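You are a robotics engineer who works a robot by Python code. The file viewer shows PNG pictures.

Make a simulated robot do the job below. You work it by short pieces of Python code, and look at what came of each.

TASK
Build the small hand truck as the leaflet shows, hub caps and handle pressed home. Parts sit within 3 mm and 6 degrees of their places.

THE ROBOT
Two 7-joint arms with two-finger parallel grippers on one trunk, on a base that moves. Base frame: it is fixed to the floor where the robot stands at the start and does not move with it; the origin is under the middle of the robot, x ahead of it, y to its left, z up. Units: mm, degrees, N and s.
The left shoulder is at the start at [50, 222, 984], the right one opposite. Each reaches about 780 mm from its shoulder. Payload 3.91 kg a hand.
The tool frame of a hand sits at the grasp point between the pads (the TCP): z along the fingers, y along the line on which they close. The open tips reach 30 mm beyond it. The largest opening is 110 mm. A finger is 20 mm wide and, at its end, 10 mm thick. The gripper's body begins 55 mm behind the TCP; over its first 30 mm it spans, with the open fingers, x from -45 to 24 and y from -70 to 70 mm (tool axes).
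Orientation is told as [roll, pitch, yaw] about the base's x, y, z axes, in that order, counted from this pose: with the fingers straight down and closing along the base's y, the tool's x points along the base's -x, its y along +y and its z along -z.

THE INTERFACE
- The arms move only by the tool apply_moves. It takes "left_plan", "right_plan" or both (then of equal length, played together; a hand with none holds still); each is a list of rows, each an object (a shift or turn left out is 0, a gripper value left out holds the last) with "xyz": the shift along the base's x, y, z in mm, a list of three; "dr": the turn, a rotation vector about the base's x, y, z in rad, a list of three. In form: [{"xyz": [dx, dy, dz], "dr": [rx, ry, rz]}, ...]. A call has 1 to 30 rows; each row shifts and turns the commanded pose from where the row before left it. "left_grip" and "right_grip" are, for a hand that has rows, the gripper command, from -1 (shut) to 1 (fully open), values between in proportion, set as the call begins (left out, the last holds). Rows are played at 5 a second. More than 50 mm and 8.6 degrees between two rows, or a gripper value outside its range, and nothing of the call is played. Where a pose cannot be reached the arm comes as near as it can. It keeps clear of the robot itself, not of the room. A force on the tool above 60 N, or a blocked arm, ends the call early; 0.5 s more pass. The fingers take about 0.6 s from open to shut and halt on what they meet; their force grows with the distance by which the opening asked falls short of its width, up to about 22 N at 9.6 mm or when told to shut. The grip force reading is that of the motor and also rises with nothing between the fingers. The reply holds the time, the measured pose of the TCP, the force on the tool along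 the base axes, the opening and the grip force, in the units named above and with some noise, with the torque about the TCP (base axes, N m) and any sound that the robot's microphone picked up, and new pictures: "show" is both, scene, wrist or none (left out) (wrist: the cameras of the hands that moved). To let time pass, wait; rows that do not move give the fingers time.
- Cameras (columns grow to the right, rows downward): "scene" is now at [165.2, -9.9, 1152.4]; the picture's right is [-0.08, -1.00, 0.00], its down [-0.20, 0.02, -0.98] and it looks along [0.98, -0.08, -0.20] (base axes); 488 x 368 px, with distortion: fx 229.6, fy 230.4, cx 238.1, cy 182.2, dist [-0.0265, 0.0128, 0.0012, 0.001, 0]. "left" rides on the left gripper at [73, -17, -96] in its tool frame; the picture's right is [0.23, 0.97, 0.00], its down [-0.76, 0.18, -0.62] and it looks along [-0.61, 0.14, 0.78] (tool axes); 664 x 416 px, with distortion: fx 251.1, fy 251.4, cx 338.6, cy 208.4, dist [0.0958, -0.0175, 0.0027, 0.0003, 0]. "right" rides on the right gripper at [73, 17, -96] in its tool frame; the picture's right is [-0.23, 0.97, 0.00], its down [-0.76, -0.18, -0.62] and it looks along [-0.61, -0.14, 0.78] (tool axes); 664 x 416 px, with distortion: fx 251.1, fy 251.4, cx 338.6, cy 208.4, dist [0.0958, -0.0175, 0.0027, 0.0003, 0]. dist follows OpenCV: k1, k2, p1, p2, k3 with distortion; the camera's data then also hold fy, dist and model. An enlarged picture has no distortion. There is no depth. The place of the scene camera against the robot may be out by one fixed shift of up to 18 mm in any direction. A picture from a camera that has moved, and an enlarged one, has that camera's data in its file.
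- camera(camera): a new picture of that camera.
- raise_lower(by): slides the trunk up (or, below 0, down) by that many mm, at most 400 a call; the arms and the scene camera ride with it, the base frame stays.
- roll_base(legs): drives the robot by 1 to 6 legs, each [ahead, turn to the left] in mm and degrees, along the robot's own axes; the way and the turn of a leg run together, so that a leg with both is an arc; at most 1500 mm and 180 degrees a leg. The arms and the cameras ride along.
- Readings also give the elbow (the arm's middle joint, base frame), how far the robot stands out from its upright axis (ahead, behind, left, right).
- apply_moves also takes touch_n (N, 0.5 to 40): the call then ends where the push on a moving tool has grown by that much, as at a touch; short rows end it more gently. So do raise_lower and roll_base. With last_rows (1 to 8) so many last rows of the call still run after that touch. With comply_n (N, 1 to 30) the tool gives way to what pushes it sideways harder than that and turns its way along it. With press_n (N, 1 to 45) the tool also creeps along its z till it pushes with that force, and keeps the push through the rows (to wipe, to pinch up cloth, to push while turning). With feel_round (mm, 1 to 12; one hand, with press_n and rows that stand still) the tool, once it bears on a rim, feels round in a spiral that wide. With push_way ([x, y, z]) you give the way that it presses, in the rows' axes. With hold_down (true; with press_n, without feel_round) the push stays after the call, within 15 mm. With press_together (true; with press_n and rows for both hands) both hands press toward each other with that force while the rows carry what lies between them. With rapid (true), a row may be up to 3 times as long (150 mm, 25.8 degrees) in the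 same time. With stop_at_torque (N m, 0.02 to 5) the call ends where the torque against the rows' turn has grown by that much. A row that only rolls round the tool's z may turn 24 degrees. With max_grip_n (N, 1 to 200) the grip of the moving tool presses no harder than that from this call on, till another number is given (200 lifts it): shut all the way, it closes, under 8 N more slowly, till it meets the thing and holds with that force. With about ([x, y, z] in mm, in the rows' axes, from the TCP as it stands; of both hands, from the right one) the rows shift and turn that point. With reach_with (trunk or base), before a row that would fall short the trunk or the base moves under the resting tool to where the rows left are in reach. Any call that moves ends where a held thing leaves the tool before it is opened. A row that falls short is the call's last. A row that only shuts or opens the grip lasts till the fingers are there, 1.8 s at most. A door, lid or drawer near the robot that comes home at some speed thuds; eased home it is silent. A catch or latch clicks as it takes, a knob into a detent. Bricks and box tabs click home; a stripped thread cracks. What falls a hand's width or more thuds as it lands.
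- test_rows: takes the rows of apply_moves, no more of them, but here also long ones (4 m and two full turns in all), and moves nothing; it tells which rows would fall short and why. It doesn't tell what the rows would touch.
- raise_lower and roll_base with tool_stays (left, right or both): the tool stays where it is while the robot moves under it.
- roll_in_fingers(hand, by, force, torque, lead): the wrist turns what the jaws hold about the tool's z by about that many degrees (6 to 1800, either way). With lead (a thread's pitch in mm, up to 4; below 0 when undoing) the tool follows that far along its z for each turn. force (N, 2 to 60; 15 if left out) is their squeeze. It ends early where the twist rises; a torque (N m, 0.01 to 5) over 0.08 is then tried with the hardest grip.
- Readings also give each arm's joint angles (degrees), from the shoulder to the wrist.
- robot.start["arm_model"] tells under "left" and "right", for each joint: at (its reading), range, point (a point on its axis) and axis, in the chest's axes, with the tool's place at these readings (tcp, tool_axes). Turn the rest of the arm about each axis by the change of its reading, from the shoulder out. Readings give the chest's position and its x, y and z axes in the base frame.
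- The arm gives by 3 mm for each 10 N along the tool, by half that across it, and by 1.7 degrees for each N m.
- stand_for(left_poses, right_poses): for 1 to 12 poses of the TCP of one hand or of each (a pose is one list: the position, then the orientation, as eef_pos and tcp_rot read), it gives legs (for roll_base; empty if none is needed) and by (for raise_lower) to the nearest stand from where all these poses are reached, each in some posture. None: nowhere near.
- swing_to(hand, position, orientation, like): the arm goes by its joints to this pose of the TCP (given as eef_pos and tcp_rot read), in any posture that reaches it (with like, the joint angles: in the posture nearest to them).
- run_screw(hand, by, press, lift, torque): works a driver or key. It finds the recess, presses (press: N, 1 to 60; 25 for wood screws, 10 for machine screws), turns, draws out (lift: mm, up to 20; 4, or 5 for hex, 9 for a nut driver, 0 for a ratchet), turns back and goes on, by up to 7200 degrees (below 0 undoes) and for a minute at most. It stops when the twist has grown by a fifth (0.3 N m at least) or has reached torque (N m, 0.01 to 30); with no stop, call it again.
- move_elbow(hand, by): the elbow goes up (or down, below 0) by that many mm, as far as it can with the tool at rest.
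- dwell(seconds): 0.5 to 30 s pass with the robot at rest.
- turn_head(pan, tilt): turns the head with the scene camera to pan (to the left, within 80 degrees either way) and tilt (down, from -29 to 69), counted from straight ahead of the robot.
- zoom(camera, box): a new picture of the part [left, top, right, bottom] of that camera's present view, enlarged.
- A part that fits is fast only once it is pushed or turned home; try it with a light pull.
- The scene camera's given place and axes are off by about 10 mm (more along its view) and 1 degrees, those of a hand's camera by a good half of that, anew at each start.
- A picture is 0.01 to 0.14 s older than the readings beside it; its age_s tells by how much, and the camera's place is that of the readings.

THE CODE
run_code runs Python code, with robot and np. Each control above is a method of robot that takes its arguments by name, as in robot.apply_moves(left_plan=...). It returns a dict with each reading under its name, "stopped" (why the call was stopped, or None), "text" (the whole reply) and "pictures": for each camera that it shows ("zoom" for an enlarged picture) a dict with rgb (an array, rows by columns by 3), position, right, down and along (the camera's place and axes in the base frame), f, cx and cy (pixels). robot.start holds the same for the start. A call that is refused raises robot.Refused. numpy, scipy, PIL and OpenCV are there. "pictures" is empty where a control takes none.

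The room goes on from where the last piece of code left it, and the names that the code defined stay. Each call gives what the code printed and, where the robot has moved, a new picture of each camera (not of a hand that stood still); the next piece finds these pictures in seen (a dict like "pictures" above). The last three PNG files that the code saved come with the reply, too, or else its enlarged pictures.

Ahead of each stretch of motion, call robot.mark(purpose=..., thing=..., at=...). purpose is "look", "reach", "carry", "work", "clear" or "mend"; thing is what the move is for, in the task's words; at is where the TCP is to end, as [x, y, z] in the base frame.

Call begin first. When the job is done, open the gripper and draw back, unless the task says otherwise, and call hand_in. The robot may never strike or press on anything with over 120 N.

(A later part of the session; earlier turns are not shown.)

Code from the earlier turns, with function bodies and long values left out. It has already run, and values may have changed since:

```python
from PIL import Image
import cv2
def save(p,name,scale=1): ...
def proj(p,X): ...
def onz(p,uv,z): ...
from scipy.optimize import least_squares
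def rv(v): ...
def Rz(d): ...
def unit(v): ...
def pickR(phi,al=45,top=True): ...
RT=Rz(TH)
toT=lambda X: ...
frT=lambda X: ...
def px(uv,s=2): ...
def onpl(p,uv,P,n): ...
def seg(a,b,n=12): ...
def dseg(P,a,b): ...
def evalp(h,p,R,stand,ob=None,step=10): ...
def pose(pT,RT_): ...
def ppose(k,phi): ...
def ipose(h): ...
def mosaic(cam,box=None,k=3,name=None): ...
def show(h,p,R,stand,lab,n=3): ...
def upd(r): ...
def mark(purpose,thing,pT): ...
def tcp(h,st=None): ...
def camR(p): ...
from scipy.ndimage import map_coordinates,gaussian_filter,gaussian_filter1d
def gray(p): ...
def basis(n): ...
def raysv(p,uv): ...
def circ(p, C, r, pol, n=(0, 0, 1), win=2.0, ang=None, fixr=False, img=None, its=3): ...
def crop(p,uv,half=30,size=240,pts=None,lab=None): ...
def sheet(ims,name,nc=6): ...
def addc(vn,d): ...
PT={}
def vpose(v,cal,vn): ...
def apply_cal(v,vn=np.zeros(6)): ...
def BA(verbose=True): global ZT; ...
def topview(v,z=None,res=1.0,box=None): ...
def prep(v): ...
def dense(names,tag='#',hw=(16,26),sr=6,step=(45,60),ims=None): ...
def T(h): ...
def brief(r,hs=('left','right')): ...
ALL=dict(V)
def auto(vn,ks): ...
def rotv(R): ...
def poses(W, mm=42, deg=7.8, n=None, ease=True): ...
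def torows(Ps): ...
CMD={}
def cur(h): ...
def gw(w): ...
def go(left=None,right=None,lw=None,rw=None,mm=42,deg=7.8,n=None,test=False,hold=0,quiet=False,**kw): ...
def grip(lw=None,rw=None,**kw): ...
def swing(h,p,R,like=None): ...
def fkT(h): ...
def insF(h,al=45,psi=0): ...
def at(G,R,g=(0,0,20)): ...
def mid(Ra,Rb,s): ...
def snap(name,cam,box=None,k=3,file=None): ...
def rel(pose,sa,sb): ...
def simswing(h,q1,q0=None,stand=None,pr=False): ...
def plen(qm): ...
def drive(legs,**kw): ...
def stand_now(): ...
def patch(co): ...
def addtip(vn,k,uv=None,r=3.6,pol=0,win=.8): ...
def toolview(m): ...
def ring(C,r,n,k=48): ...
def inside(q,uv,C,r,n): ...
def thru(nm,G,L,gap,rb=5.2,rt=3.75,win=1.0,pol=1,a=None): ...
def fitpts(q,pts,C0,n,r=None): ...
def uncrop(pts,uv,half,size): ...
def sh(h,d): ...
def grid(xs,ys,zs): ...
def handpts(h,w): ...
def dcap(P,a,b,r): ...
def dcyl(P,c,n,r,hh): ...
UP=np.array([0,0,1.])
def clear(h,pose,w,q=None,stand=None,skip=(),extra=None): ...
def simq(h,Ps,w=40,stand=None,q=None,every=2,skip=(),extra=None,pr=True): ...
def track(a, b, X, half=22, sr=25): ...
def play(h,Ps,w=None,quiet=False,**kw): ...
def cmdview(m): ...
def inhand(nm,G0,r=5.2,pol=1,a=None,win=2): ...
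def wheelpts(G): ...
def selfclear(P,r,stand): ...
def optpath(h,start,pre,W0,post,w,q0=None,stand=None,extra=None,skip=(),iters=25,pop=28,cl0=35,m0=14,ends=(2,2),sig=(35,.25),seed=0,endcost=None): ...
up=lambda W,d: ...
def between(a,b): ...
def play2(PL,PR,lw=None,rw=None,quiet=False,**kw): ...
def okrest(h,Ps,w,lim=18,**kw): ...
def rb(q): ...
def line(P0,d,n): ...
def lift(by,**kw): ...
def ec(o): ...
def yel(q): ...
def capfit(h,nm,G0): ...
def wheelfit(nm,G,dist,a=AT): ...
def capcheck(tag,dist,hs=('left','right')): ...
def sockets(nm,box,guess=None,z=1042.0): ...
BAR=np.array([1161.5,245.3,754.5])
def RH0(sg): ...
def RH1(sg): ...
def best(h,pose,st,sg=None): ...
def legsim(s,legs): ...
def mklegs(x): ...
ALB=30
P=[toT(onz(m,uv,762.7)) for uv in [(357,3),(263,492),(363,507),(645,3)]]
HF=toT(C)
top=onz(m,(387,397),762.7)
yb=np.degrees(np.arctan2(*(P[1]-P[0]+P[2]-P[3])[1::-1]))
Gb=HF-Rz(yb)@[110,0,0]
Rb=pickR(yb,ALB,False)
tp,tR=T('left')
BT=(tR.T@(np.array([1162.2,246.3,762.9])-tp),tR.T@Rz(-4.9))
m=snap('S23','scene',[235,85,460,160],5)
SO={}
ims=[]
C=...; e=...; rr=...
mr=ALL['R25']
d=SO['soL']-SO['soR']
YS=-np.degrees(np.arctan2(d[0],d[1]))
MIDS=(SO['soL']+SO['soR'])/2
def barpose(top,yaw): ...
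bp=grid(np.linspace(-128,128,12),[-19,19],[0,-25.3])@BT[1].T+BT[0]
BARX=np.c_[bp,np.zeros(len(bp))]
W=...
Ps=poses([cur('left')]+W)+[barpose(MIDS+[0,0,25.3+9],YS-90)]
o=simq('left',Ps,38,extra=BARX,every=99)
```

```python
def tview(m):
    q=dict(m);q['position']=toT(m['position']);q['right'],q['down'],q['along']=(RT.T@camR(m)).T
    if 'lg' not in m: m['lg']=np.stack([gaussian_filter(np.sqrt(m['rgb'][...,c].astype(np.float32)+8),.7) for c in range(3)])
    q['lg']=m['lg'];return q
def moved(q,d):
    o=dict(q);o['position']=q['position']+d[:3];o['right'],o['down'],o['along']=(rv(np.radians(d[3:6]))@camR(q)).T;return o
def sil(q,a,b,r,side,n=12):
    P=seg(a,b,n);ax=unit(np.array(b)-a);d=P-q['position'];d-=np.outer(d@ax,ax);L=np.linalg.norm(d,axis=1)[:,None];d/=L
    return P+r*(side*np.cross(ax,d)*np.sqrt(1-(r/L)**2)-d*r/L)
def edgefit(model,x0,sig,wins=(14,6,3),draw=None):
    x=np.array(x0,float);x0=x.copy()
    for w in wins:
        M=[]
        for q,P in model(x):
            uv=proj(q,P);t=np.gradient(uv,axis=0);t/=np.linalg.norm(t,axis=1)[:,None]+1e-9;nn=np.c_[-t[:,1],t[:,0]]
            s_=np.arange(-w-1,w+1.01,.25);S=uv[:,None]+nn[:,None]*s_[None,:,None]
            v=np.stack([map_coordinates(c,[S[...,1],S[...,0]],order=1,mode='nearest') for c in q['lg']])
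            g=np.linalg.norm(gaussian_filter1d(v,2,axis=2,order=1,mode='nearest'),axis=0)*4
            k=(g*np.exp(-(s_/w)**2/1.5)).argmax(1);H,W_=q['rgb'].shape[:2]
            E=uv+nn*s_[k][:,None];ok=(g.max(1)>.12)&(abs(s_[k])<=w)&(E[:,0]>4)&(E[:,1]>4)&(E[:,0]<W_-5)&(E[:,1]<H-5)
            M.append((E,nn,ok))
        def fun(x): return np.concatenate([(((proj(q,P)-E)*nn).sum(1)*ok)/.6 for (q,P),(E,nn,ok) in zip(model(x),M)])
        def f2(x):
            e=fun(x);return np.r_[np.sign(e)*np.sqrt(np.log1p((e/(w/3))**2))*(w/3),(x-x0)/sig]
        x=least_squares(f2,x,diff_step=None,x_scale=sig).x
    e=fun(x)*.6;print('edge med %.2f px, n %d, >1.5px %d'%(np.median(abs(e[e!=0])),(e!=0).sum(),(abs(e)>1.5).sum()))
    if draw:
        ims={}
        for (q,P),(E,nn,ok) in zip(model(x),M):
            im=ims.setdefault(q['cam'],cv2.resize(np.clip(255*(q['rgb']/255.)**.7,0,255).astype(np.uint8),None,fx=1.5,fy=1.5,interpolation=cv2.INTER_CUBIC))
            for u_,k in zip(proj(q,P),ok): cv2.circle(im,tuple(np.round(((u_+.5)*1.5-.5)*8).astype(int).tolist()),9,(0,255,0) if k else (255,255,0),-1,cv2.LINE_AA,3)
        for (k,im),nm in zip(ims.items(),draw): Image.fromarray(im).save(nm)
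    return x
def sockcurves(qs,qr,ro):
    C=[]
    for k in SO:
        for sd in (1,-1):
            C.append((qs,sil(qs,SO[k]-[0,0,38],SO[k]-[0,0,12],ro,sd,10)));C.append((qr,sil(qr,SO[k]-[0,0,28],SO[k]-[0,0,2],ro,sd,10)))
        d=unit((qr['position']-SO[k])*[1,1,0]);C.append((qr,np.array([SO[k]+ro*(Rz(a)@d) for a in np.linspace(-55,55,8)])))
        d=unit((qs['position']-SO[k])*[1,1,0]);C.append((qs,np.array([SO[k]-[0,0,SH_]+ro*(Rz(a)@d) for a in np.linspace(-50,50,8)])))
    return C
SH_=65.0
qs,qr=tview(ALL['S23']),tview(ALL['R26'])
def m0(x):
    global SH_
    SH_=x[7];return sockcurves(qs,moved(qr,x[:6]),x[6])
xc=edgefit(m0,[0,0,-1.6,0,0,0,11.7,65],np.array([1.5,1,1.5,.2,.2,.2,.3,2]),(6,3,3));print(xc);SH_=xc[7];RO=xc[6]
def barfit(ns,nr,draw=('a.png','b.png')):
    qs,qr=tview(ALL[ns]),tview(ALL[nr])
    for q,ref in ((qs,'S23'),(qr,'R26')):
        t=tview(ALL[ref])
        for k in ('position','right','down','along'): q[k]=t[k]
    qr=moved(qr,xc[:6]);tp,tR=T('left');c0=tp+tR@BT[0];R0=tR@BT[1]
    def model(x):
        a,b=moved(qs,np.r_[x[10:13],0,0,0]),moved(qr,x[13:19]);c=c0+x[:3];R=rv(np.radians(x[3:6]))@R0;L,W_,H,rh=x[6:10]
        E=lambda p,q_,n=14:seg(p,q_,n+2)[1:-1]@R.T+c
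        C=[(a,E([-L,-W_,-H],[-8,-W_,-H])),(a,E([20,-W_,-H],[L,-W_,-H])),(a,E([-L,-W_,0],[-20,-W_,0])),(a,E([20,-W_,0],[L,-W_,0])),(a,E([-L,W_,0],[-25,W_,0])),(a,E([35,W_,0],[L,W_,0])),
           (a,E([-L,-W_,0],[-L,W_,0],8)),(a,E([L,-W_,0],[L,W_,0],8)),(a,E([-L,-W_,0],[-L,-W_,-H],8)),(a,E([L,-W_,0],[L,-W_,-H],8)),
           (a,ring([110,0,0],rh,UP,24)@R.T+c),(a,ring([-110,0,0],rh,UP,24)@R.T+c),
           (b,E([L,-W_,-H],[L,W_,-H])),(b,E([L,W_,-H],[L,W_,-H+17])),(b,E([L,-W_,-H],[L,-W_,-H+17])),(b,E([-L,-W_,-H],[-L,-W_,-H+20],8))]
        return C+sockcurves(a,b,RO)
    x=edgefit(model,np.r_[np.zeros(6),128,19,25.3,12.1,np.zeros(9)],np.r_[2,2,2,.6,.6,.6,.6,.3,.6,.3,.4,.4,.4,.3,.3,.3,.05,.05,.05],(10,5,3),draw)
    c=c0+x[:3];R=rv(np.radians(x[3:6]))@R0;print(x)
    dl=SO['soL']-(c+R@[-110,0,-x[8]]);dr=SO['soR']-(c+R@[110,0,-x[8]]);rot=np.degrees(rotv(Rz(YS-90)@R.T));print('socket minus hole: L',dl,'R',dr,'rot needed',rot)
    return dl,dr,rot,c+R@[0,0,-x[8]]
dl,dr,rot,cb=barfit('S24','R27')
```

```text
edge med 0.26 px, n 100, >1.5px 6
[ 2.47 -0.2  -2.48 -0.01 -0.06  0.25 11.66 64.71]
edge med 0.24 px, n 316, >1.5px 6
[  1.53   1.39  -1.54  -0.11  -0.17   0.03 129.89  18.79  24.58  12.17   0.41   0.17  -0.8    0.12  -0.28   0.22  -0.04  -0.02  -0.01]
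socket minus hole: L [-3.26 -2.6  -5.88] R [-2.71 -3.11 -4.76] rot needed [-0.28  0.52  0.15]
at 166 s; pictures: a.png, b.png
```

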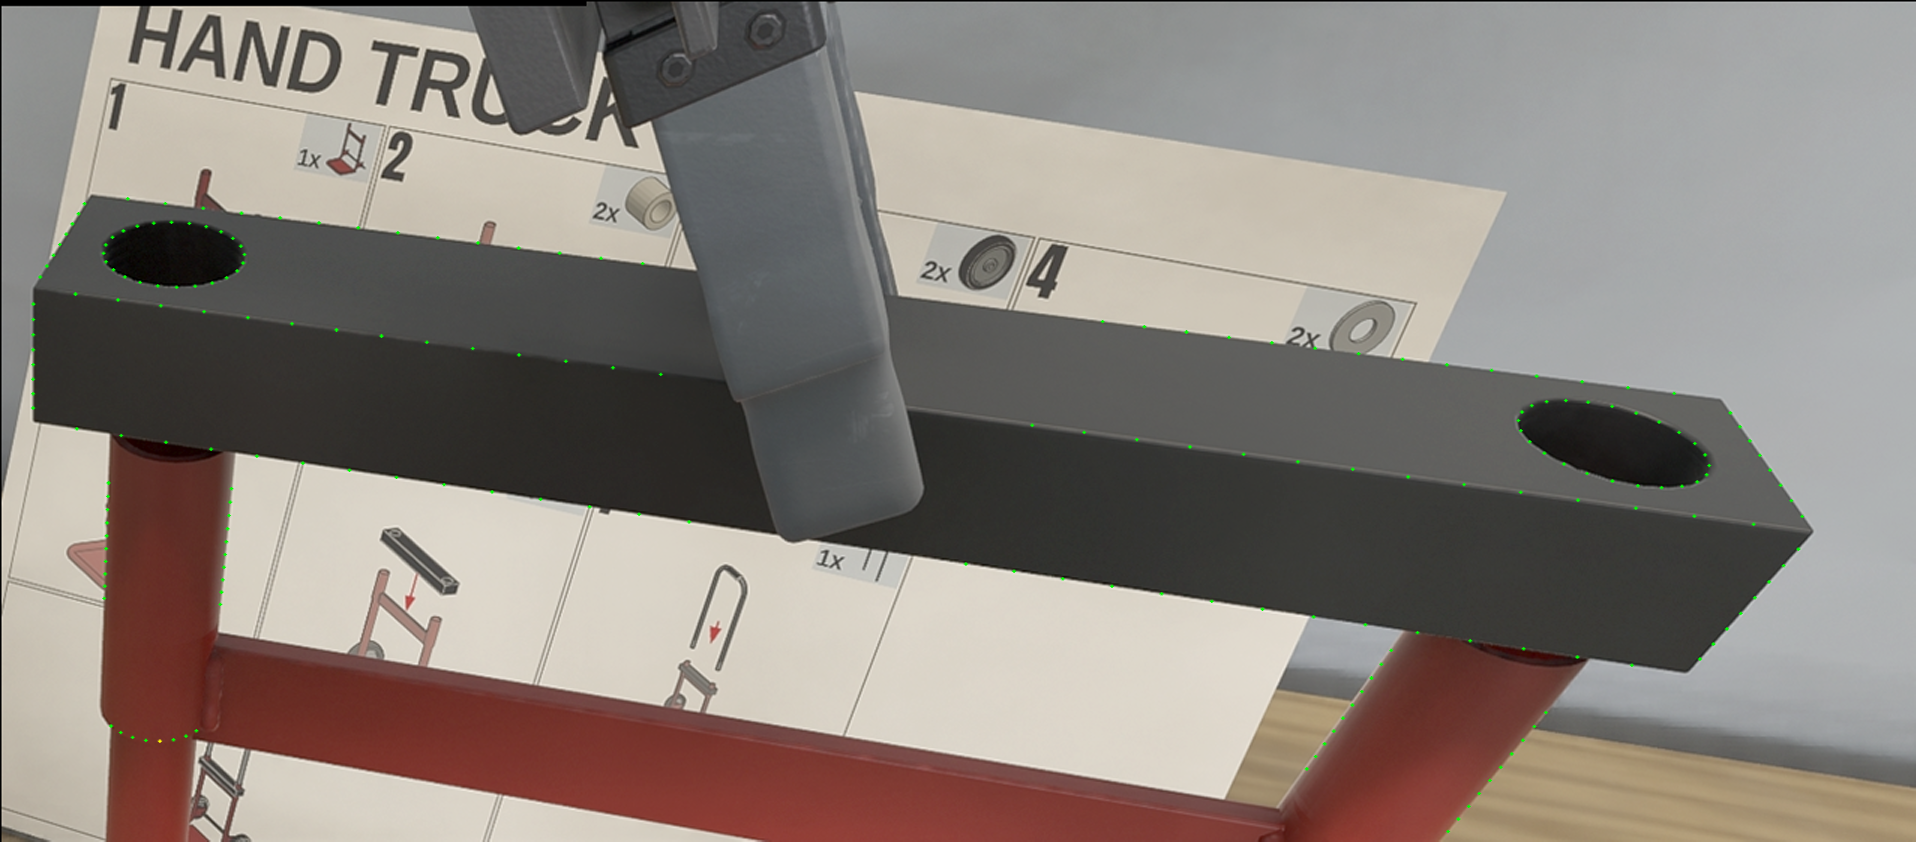

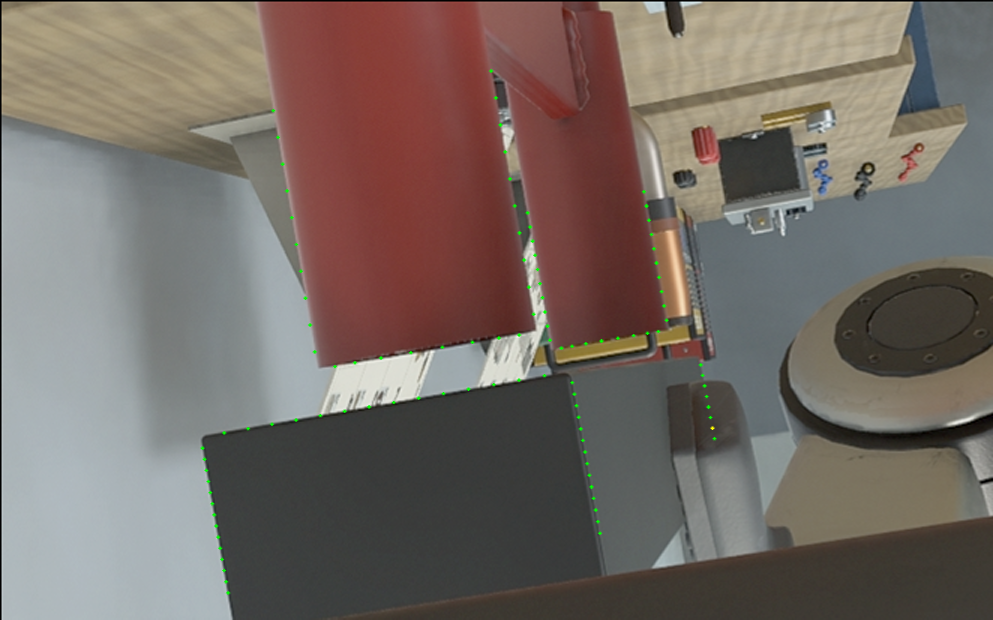

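```python
qs,qr=tview(ALL['S23']),tview(ALL['R26']);k_=220/np.linalg.norm(SO['soL']-SO['soR'])
for k in SO: SO[k]=qs['position']+(SO[k]-qs['position'])*k_
MIDS=(SO['soL']+SO['soR'])/2
xc=edgefit(m0,[1.5,0,-2,0,0,0,11.7,65],np.array([1.5,1,1.5,.2,.2,.2,.3,2]),(6,3,3));print(xc);SH_=xc[7];RO=xc[6]
def views(ns,nr):
    qs,qr=tview(ALL[ns]),tview(ALL[nr])
    for q,ref in ((qs,'S23'),(qr,'R26')):
        t=tview(ALL[ref])
        for k in ('position','right','down','along'): q[k]=t[k]
    return qs,moved(qr,xc[:6])
def barfit(ns,nr,draw=('a.png','b.png')):
    qs,qr=views(ns,nr);tp,tR=T('left');c0=tp+tR@BT[0]+[1,1.2,-1];R0=tR@BT[1]
    def model(x):
        a,b=moved(qs,np.r_[x[10:13],0,0,0]),moved(qr,x[13:19]);c=c0+x[:3];R=rv(np.radians(x[3:6]))@R0;L,W_,H,rh=x[6:10]
        E=lambda p,q_,n=14:seg(p,q_,n+2)[1:-1]@R.T+c
        w=W_-.2;h=H-.2;l=L-.2
        C=[(a,E([-L,-w,-h],[-8,-w,-h])),(a,E([20,-w,-h],[L,-w,-h])),(a,E([-L,-w,-.2],[-20,-w,-.2])),(a,E([20,-w,-.2],[L,-w,-.2])),(a,E([-L,w,-.2],[-25,w,-.2])),(a,E([35,w,-.2],[L,w,-.2])),
           (a,E([-l,-W_,-.2],[-l,W_,-.2],8)),(a,E([l,-W_,-.2],[l,W_,-.2],8)),(a,E([-l,-w,0],[-l,-w,-H],8)),(a,E([l,-w,0],[l,-w,-H],8)),
           (a,ring([110,0,0],rh,UP,24)@R.T+c),(a,ring([-110,0,0],rh,UP,24)@R.T+c),
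           (b,E([L-.5,-W_,-H],[L-.5,W_,-H])),(b,E([l,W_-.05,-H],[l,W_-.05,-H+17]))]
        return C+sockcurves(a,b,RO)
    x=edgefit(model,np.r_[np.zeros(6),130,19,25,12.17,np.zeros(9)],np.r_[2,2,2,.6,.6,.6,.05,.05,.05,.3,.4,.4,.4,.3,.3,.3,.05,.05,.05],(10,5,3),draw)
    c=c0+x[:3];R=rv(np.radians(x[3:6]))@R0;print(x)
    dl=SO['soL']-(c+R@[-110,0,-x[8]]);dr=SO['soR']-(c+R@[110,0,-x[8]]);rot=np.degrees(rotv(Rz(YS-90)@R.T));print('socket minus hole: L',dl,'R',dr,'rot needed',rot)
    return dl,dr,rot,c+R@[0,0,-x[8]]
dl,dr,rot,cb=barfit('S24','R27',None)
def nudge(h,d,rot,c):
    p,R=cur(h);Q=rv(np.radians(rot));return (c+Q@(p-c)+d,Q@R)
d=(dl+dr)/2;d[:2]*=.85;d[2]+=2.6
mark('carry','cross bar',cur('left')[0]+[-3,-3,-47])
r=go(left=[nudge('left',d,rot*.8,cb)],n=2)
snap('R28','right',[315,170,425,239],6);snap('S25','scene',[235,50,488,160],5);dl,dr,rot,cb=barfit('S25','R28')
```

```text
edge med 0.27 px, n 104, >1.5px 5
[ 1.81 -1.24 -2.13 -0.03 -0.22  0.26 11.6  64.6 ]
edge med 0.23 px, n 295, >1.5px 5
[  0.56   0.47  -0.09  -0.26  -0.26  -0.27 130.03  18.99  24.94  12.17   0.33   0.2   -0.45   0.02  -0.13   0.17  -0.03  -0.01  -0.01]
socket minus hole: L [-4.57 -2.9  -5.31] R [-2.85 -2.96 -4.73] rot needed [-0.13  0.61  0.45]
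t 166.6 stopped: None chest [ 491.14 -114.96 1104.5 ]
  left [ 891.12 -149.87 1082.9 ] F [-0.38 -0.66 -1.1 ] M [0.   0.01 0.03] w 37.5 g 22.0 q [ 84.  16. -54.  98.  94. -95. -10.] E [ 826.  175. 1086.]
  + left joints allow a turn about the tool's z of [160.0, -180.0]
  + stops so far 2
   err [ 1.36 -0.3  -2.09] [ 0.41 -0.32 -0.05]
edge med 0.22 px, n 294, >1.5px 4
[ -0.1    1.49  -0.24  -0.33  -0.29  -0.23 130.02  18.99  24.93  12.18   0.23   0.07  -0.6   -0.05  -0.19   0.16  -0.04  -0.02  -0.02]
socket minus hole: L [ 0.03  0.14 -3.16] R [-0.29  0.15 -3.24] rot needed [ 0.02  0.13 -0.08]
at 167 s; pictures: scene, left, a.png, b.png
```

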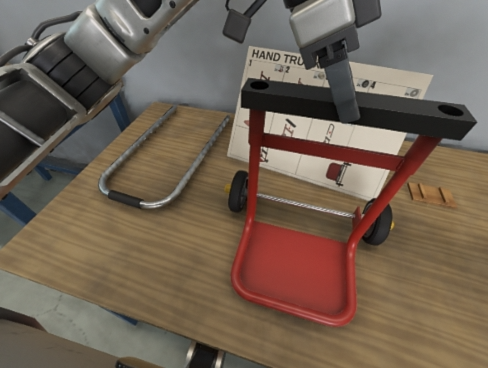

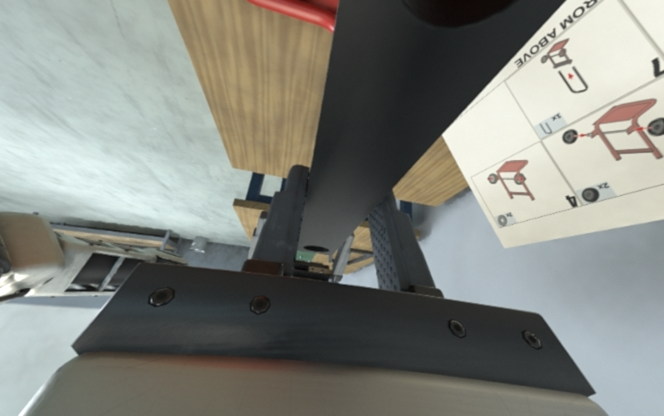

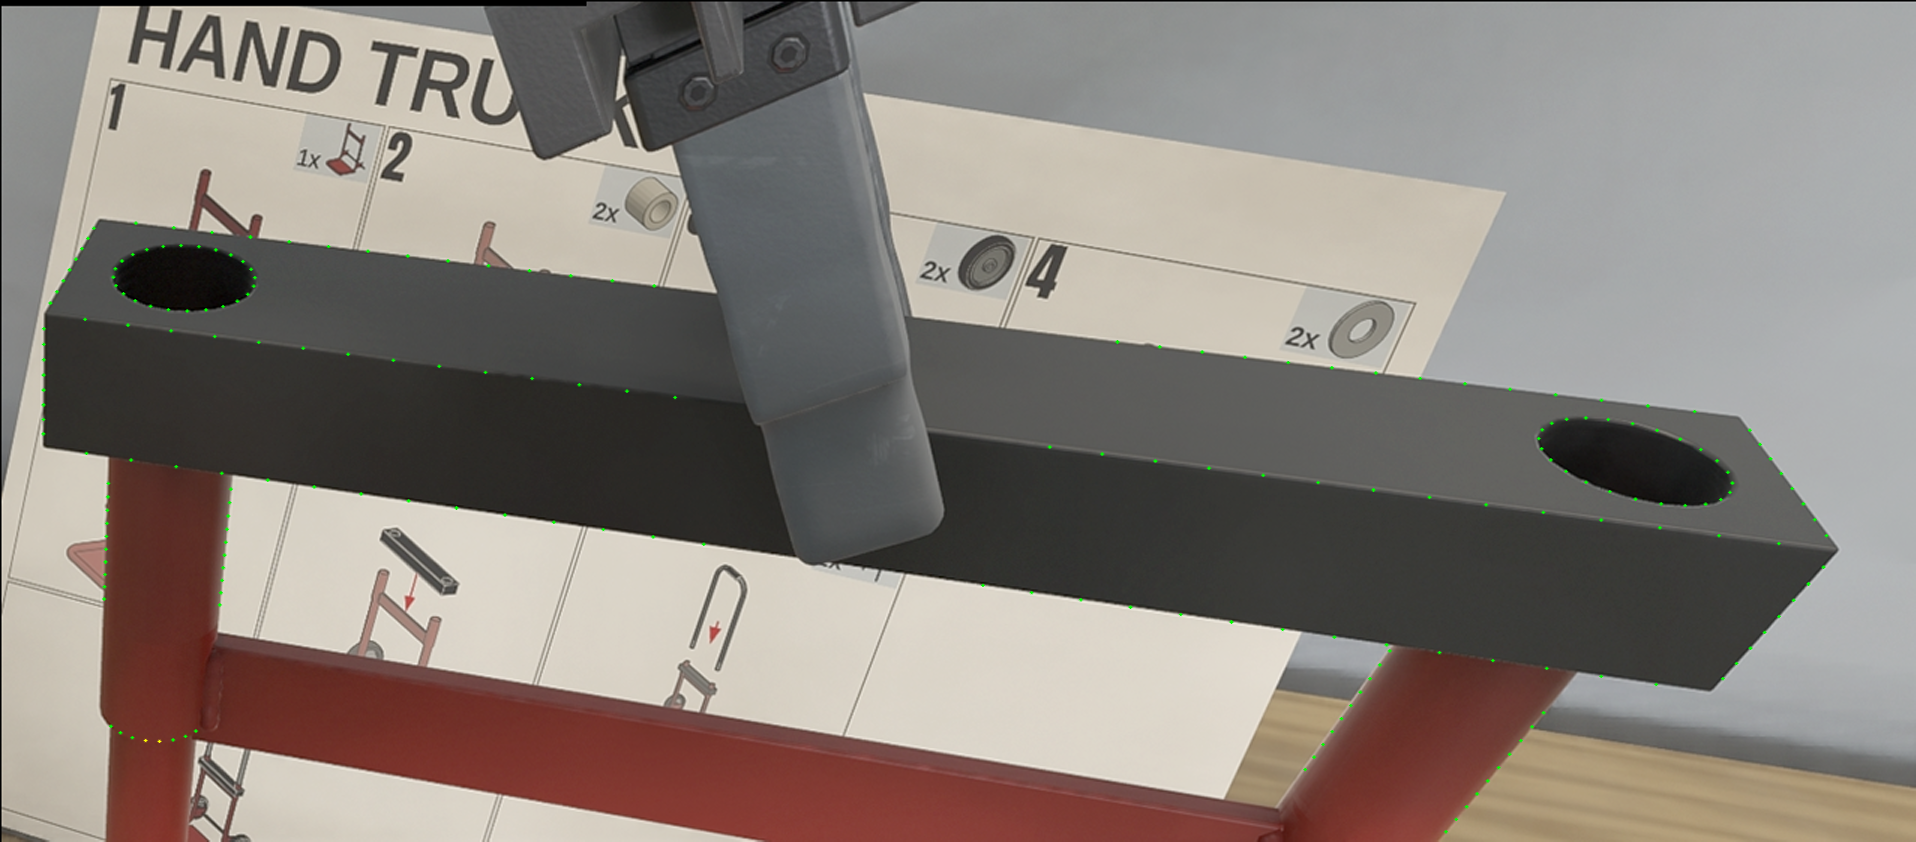

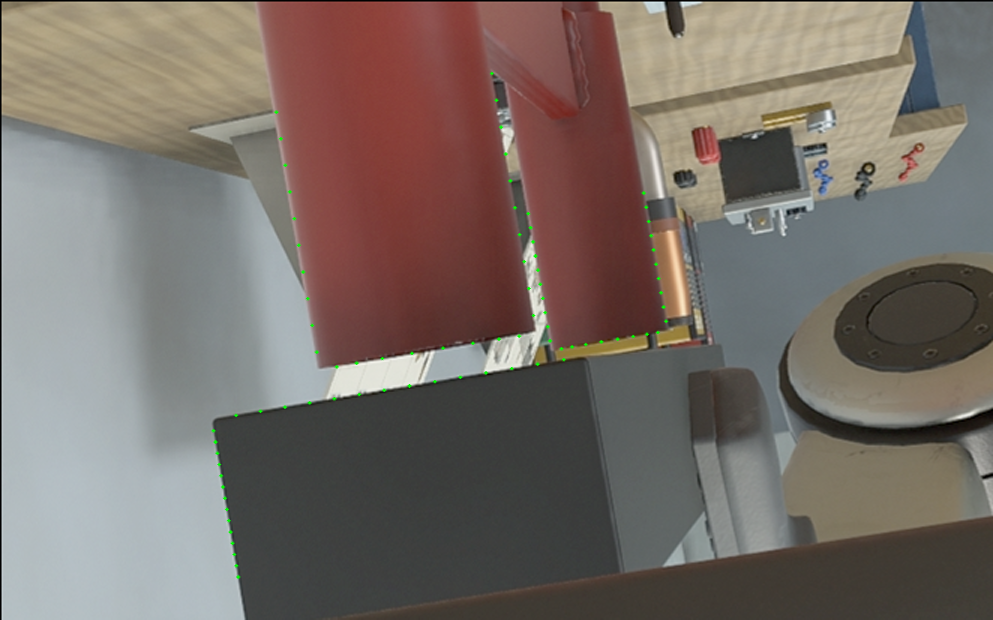

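```python
B0=cur('left');B1=sh('left',[-.1,.1,-1.8])
r=play('left',[B0,B1]+line(B1,[0,0,-5.5],4),touch_n=2.5)
snap('R29','right',[315,170,425,239],6);snap('S26','scene',[235,50,488,160],5);dl,dr,rot,cb=barfit('S26','R29')
```

```text
t 168.1 stopped: stopped in row 5 (left hand): the force on the tool changed by as much as was asked; the commanded pose now lies on the row's line, as far along as the tool got chest [ 491.14 -114.96 1104.5 ]
  left [ 889.36 -148.65 1079.2 ] F [-0.64  0.58 -1.  ] M [ 0.01 -0.    0.03] w 37.5 g 22.3 q [ 83.  16. -54.  98.  94. -95. -10.] E [ 827.  178. 1082.]
  + left joints allow a turn about the tool's z of [160.0, -180.0]
  + stops so far 2
  + stopped in row 5 (left hand) the force on the tool changed by as much as was asked; the commanded pose now lies on the row's line, as far along as the tool got
   err [-0.31  0.82  1.51] [ 0.41 -0.32  0.05]
edge med 0.21 px, n 282, >1.5px 7
[  0.6    0.04   0.54  -0.23  -0.31  -0.26 130.03  18.99  24.9   12.16   0.29   0.05   0.66   0.06  -0.19   0.72   0.09  -0.02   0.01]
socket minus hole: L [ 1.22  0.32 -0.46] R [ 0.61  0.34 -0.16] rot needed [-0.08  0.14 -0.16]
at 168 s; pictures: scene, left, a.png, b.png
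```

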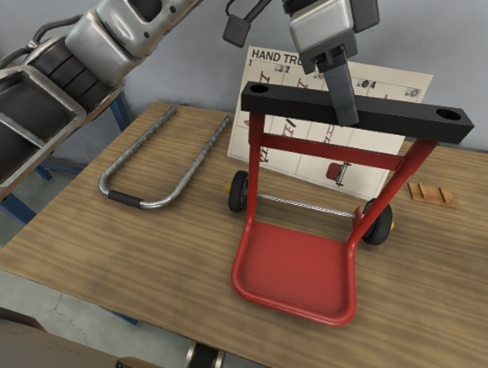

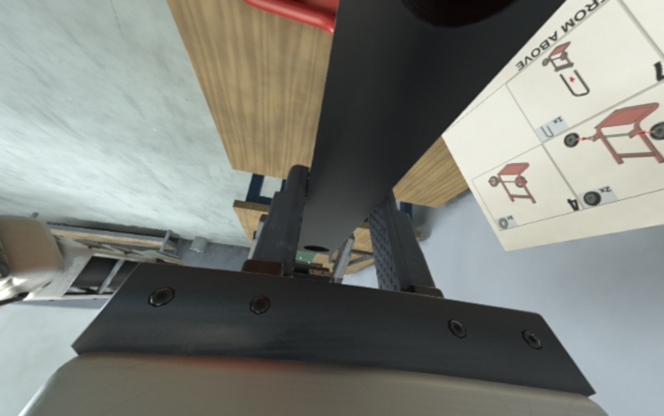

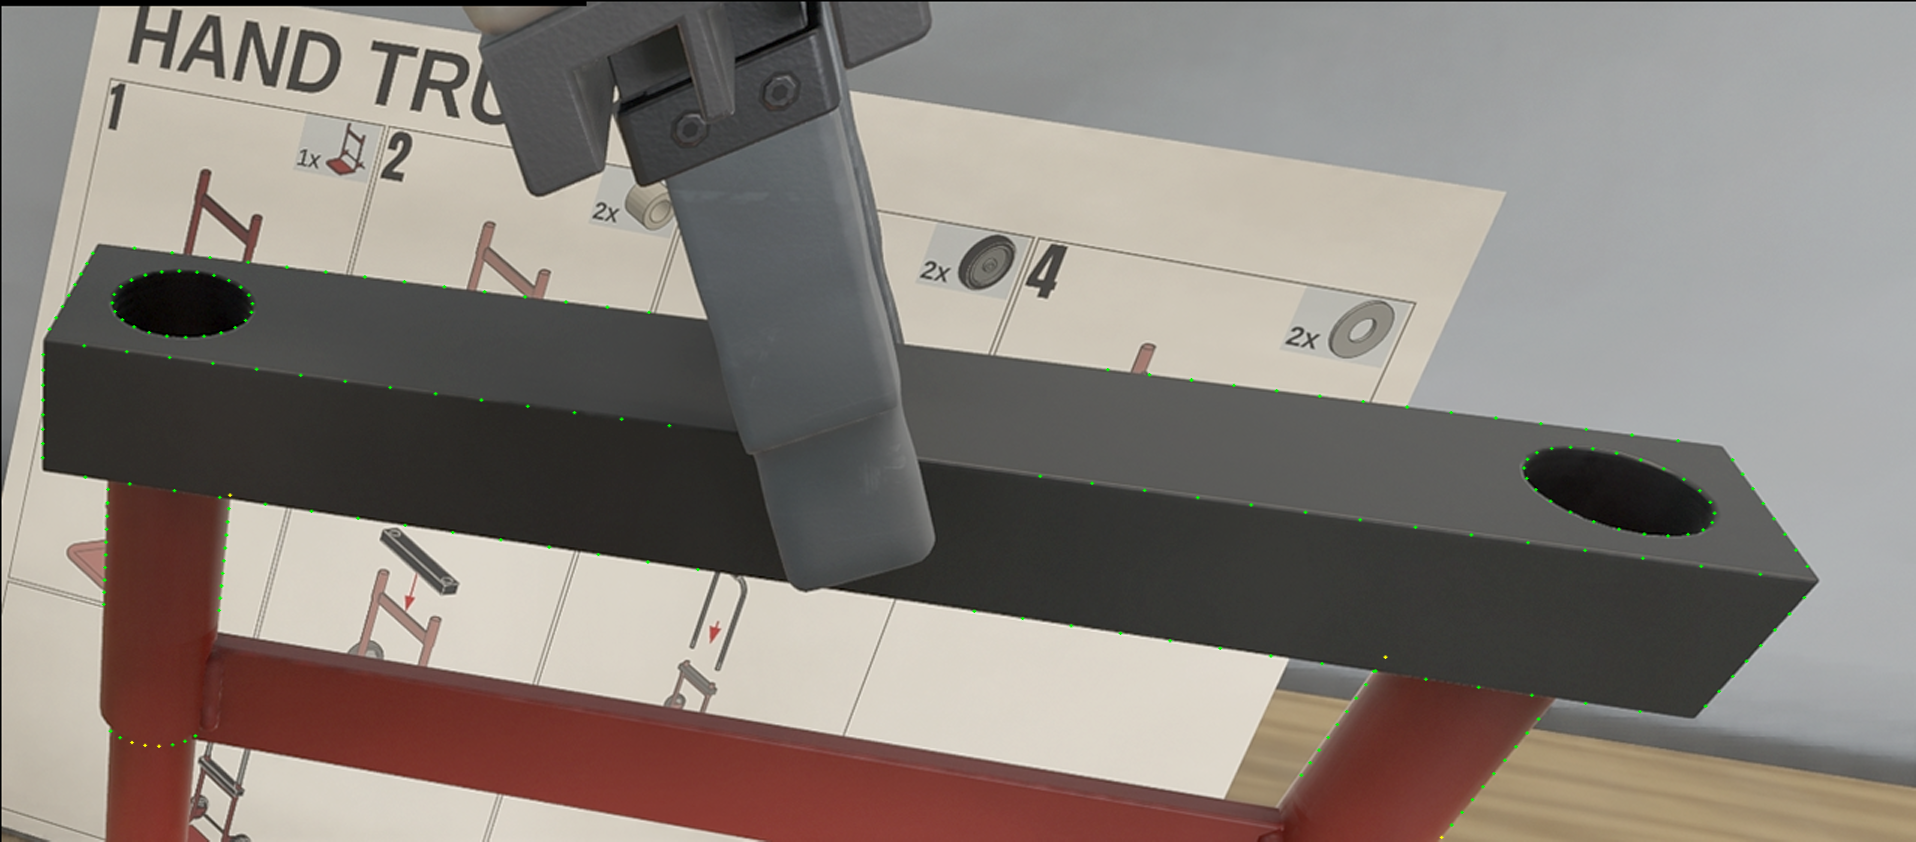

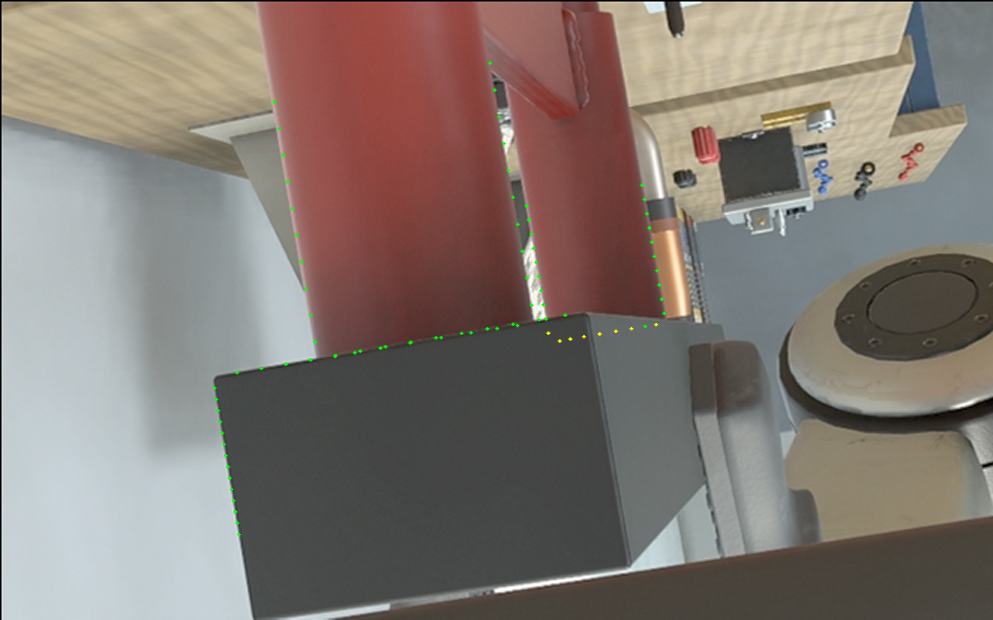

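```python
def barfit(ns,nr,draw=('a.png','b.png')):
    qs,qr=views(ns,nr);tp,tR=T('left');c0=tp+tR@BT[0]+[1.2,1.8,-1];R0=tR@BT[1]
    a,b=moved(qs,np.array([.2,.07,-.4,0,0,0])),moved(qr,np.array([-.02,-.16,.16,-.035,-.015,-.015]))
    def model(x):
        c=c0+x[:3];R=rv(np.radians(x[3:6]))@R0;L,W_,H,rh=130,19,24.95,12.17
        E=lambda p,q_,n=14:seg(p,q_,n+2)[1:-1]@R.T+c
        w=W_-.2;h=H-.2;l=L-.2
        return [(a,E([-L,-w,-h],[-8,-w,-h])),(a,E([20,-w,-h],[L,-w,-h])),(a,E([-L,-w,-.2],[-20,-w,-.2])),(a,E([20,-w,-.2],[L,-w,-.2])),(a,E([-L,w,-.2],[-25,w,-.2])),(a,E([35,w,-.2],[L,w,-.2])),
           (a,E([-l,-W_,-.2],[-l,W_,-.2],8)),(a,E([l,-W_,-.2],[l,W_,-.2],8)),(a,E([-l,-w,0],[-l,-w,-H],8)),(a,E([l,-w,0],[l,-w,-H],8)),
           (a,ring([110,0,0],rh,UP,24)@R.T+c),(a,ring([-110,0,0],rh,UP,24)@R.T+c),
           (b,E([L-.5,-W_,-H],[L-.5,W_,-H])),(b,E([l,W_-.05,-H],[l,W_-.05,-H+22]))]
    x=edgefit(model,np.zeros(6),np.r_[2,2,2,.6,.6,.6],(10,5,3),draw)
    c=c0+x[:3];R=rv(np.radians(x[3:6]))@R0
    dl=SO['soL']-(c+R@[-110,0,-25]);dr=SO['soR']-(c+R@[110,0,-25]);rot=np.degrees(rotv(Rz(YS-90)@R.T));print('socket minus hole: L',dl,'R',dr,'rot needed',rot)
    return dl,dr,rot,c+R@[0,0,-25]
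dl,dr,rot,cb=barfit('S26','R29',None)
snap('L47','left',[380,0,546,104],4,'a.png');
```

```text
edge med 0.24 px, n 192, >1.5px 2
socket minus hole: L [1.43 0.32 0.62] R [0.63 0.34 0.99] rot needed [-0.09  0.14 -0.21]
at 168 s; pictures: a.png
```

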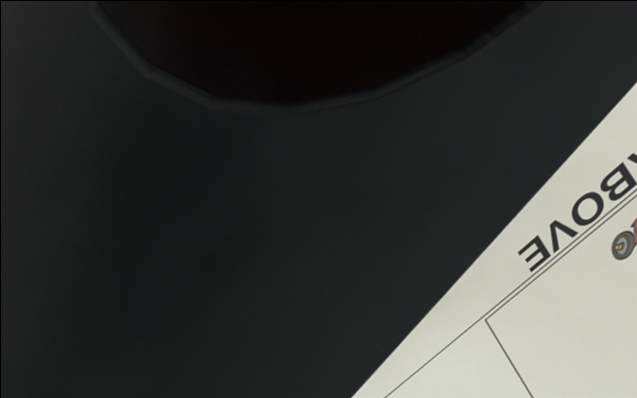

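```python
CMD['left']=(B0[0]+[-.1,.1,-4.0],B0[1])
mark('mend','cross bar',cur('left')[0]+[1,0,0])
r=go(left=[nudge('left',np.array([1.0,.3,0]),np.array([0,0,-.2]),cb)],n=1)
snap('R30','right',[315,170,425,239],6);snap('S27','scene',[235,50,488,160],5);dl,dr,rot,cb=barfit('S27','R30',None)
if max(np.linalg.norm(dl[:2]),np.linalg.norm(dr[:2]))<.65:
    mark('carry','cross bar',cur('left')[0]+[0,0,-42])
    B0=cur('left');d=(dl+dr)/2;B1=sh('left',[d[0]*.7+.2,d[1]*.7,-1.2])
    r=play('left',[B0,B1]+line(B1,[0,0,-6],3),touch_n=3.5)
    snap('R31','right',[315,170,425,239],6);snap('S28','scene',[235,50,488,160],5);dl,dr,rot,cb=barfit('S28','R31',None)
save(ALL[list(ALL)[-2]],'a.png')
```

```text
t 168.8 stopped: None chest [ 491.24 -114.97 1104.5 ]
  left [ 890.5  -148.38 1078.6 ] F [ 1.47 -0.38 -1.6 ] M [ 0.05 -0.05  0.07] w 37.5 g 22.7 q [ 83.  16. -54.  98.  94. -95. -10.] E [ 830.  176. 1086.]
  + left joints allow a turn about the tool's z of [160.0, -180.0]
  + stops so far 2
   err [-0.2   0.78 -2.39] [ 0.41 -0.32 -0.05]
edge med 0.24 px, n 192, >1.5px 0
socket minus hole: L [0.4  0.25 0.71] R [0.74 0.24 1.17] rot needed [-0.11  0.11  0.09]
at 169 s; pictures: scene, a.png
```

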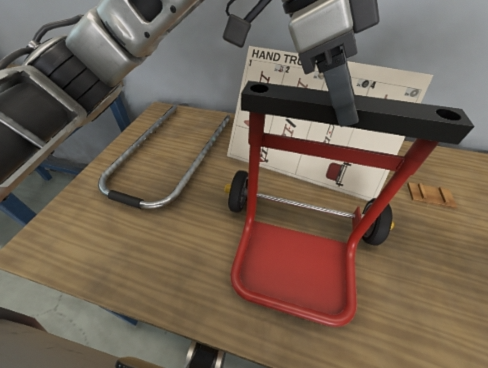

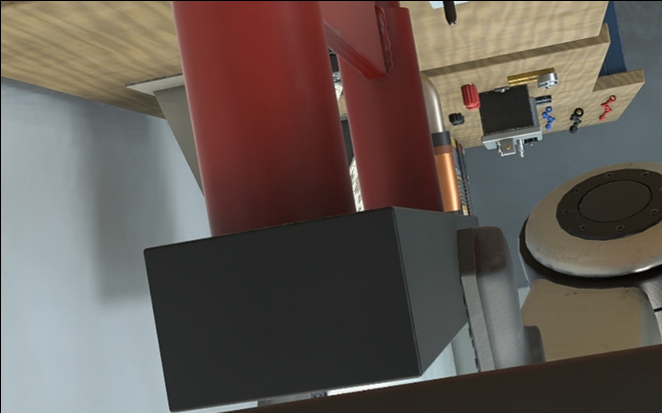

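```python
mark('carry','cross bar',cur('left')[0]+[0,0,-42])
B0=cur('left');B1=sh('left',[.6,.2,-.7])
r=play('left',[B0,B1]+line(B1,[0,0,-6],3)+line(up(B1,-6),[0,0,-37],8),touch_n=4)
print(B0[0]-T('left')[0])
snap('R31','right',[310,140,420,209],6,'b.png');snap('S28','scene',[235,70,488,180],5,'a.png');
```

```text
t 170.1 stopped: stopped in row 4 (left hand): the force on the tool changed by as much as was asked; the commanded pose now lies on the row's line, as far along as the tool got chest [ 491.14 -114.96 1104.4 ]
  left [ 891.06 -148.75 1076.6 ] F [ 0.03 -0.61 -1.3 ] M [-0.01 -0.01  0.  ] w 37.5 g 22.2 q [ 83.  16. -54.  98.  94. -95. -10.] E [ 826.  175. 1078.]
  + left joints allow a turn about the tool's z of [160.0, -180.0]
  + stops so far 2
  + stopped in row 4 (left hand) the force on the tool changed by as much as was asked; the commanded pose now lies on the row's line, as far along as the tool got
   err [-0.24  0.21 39.31] [ 0.41 -0.33 -0.35]
[-0.36 -0.41  4.39]
at 170 s; pictures: scene, b.png, a.png
```

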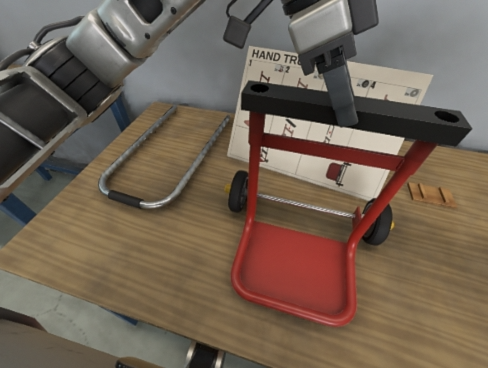

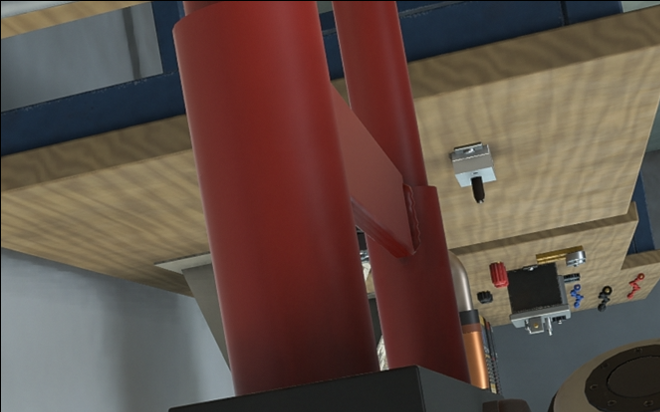

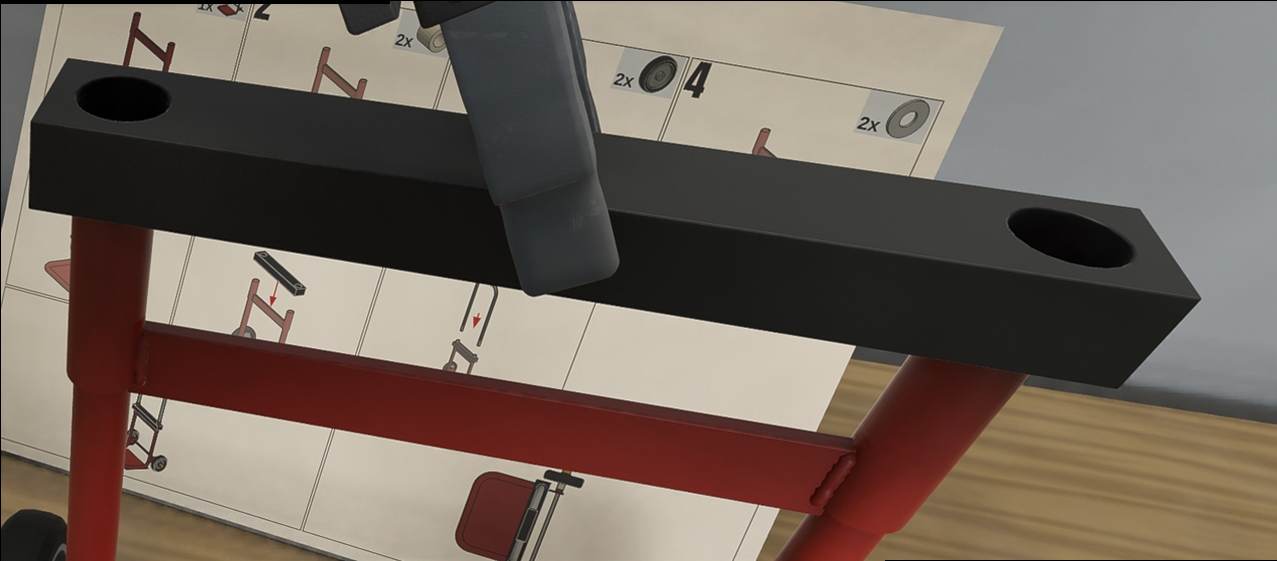

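```python
snap('R32','right',[315,170,425,239],6);snap('S29','scene',[235,50,488,160],5);dl,dr,rot,cb=barfit('S29','R32',None)
```

```text
edge med 0.23 px, n 192, >1.5px 1
socket minus hole: L [-0.2   0.13  0.62] R [0.59 0.08 3.78] rot needed [-0.82  0.16  0.21]
at 170 s; pictures: 603_zoom.png, 604_zoom.png, 605_zoom.png
```

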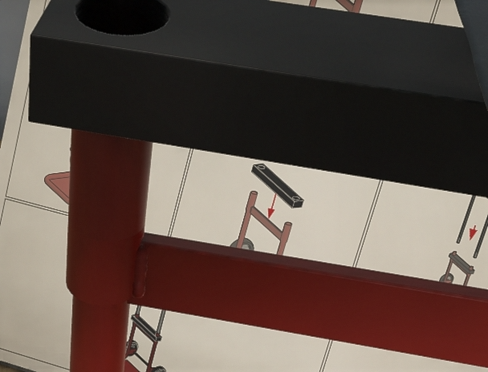

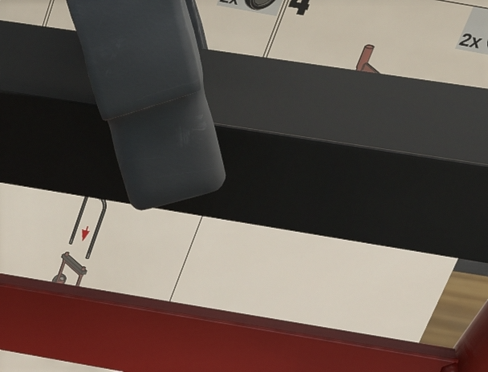

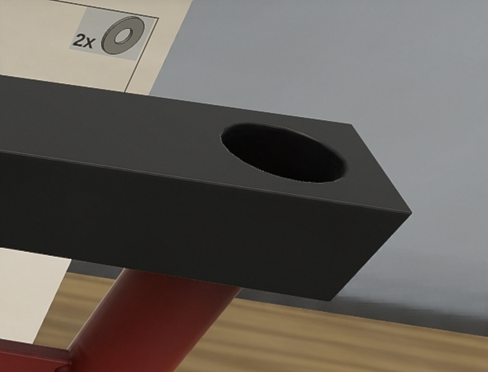

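```python
CMD['left']=(B0[0]+[.6,.2,-1.8],B0[1])
mark('mend','cross bar',cur('left')[0]+[1,0,-2])
r=go(left=[nudge('left',np.array([.7,.25,.2]),np.array([0,0,0]),cb)],n=1)
snap('R33','right',[315,170,425,239],6);snap('S30','scene',[235,50,488,160],5);dl,dr,rot,cb=barfit('S30','R33',None)
P=poses([cur('left'),nudge('left',np.array([.15,0,-.3]),np.array([-.8,0,0]),SO['soR'])],n=3)
r=play('left',P,touch_n=3)
snap('R34','right',[315,170,425,239],6);snap('S31','scene',[235,50,488,160],5,'a.png');dl,dr,rot,cb=barfit('S31','R34',None)
```

```text
t 170.6 stopped: None chest [ 491.13 -115.06 1104.5 ]
  left [ 891.75 -148.03 1077.  ] F [-0.48  0.16 -0.4 ] M [-0.01 -0.01 -0.01] w 37.5 g 21.7 q [ 83.  16. -54.  98.  94. -95. -11.] E [ 825.  176. 1080.]
  + left joints allow a turn about the tool's z of [160.0, -180.0]
  + stops so far 2
   err [-0.25  0.68 -2.39] [ 0.41 -0.33 -0.45]
edge med 0.24 px, n 192, >1.5px 1
socket minus hole: L [-0.29 -0.04  0.62] R [ 0.49 -0.09  3.85] rot needed [-0.84  0.17  0.2 ]
t 171.6 stopped: None chest [ 491.14 -114.96 1104.5 ]
  left [ 891.24 -148.07 1075.4 ] F [-0.72 -0.12 -0.6 ] M [-0.04  0.02 -0.01] w 37.5 g 22.2 q [ 82.  16. -54.  99.  94. -94. -11.] E [ 827.  178. 1078.]
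  + left joints allow a turn about the tool's z of [160.0, -180.0]
  + stops so far 2
   err [-0.91  0.14 -2.03] [ 0.5  -0.48 -0.34]
edge med 0.23 px, n 192, >1.5px 0
socket minus hole: L [-1.58  0.34  3.47] R [-0.54  0.3   4.44] rot needed [-0.24  0.29  0.27]
at 172 s; pictures: scene, a.png
```

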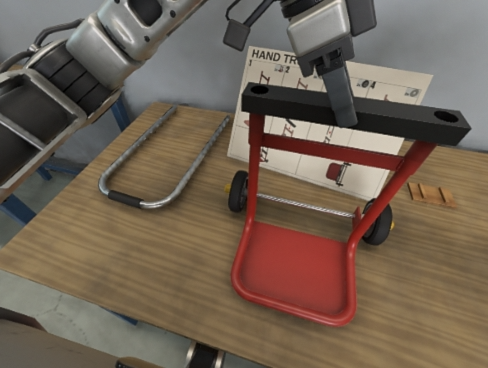

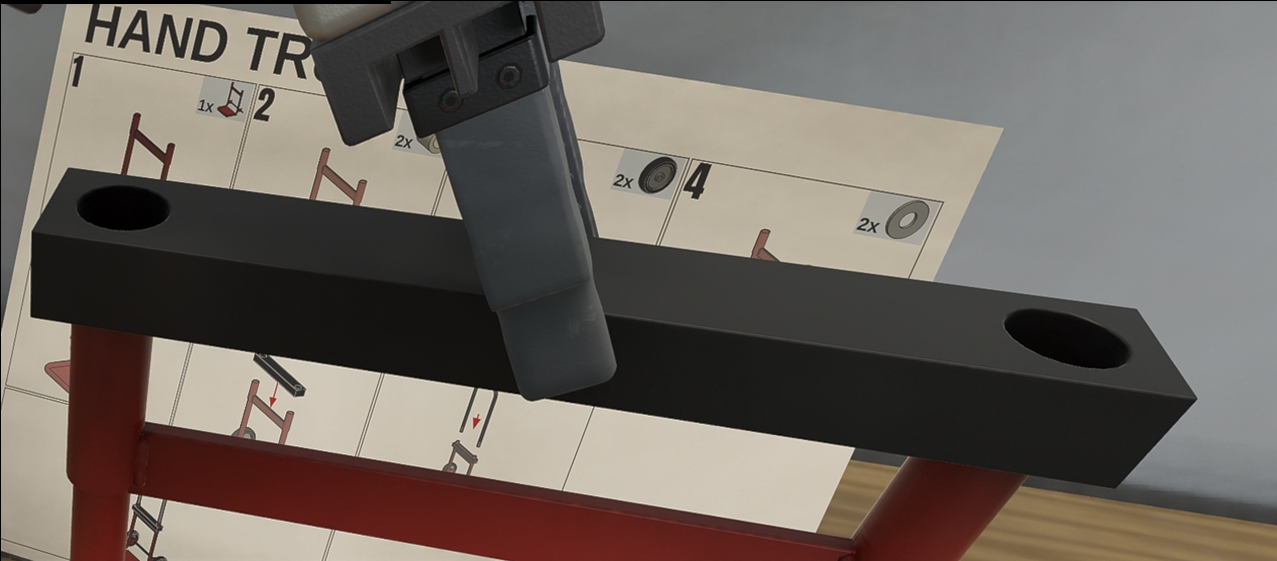

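```python
mark('carry','cross bar',cur('left')[0]+[0,0,-39])
B0=cur('left');B1=sh('left',[-.3,.15,-3])
r=play('left',[B0,B1]+line(B1,[0,0,-37.5],8),touch_n=6)
print(B0[0]-T('left')[0])
snap('R35','right',[310,140,420,209],6,'b.png');snap('S32','scene',[235,80,488,180],5,'a.png');
```

```text
t 173.9 stopped: None chest [ 491.04 -114.95 1104.5 ]
  left [ 892.92 -147.46 1033.7 ] F [ 0.04 -0.51 -0.3 ] M [-0.05 -0.   -0.03] w 37.5 g 21.7 q [ 77.  18. -56. 102.  90. -91. -12.] E [ 823.  188. 1053.]
  + left joints allow a turn about the tool's z of [160.0, -180.0]
  + stops so far 2
   err [ 1.08  0.59 -3.23] [ 0.4  -0.48 -0.34]
[-0.78 -0.74 43.73]
at 174 s; pictures: scene, left, b.png, a.png
```

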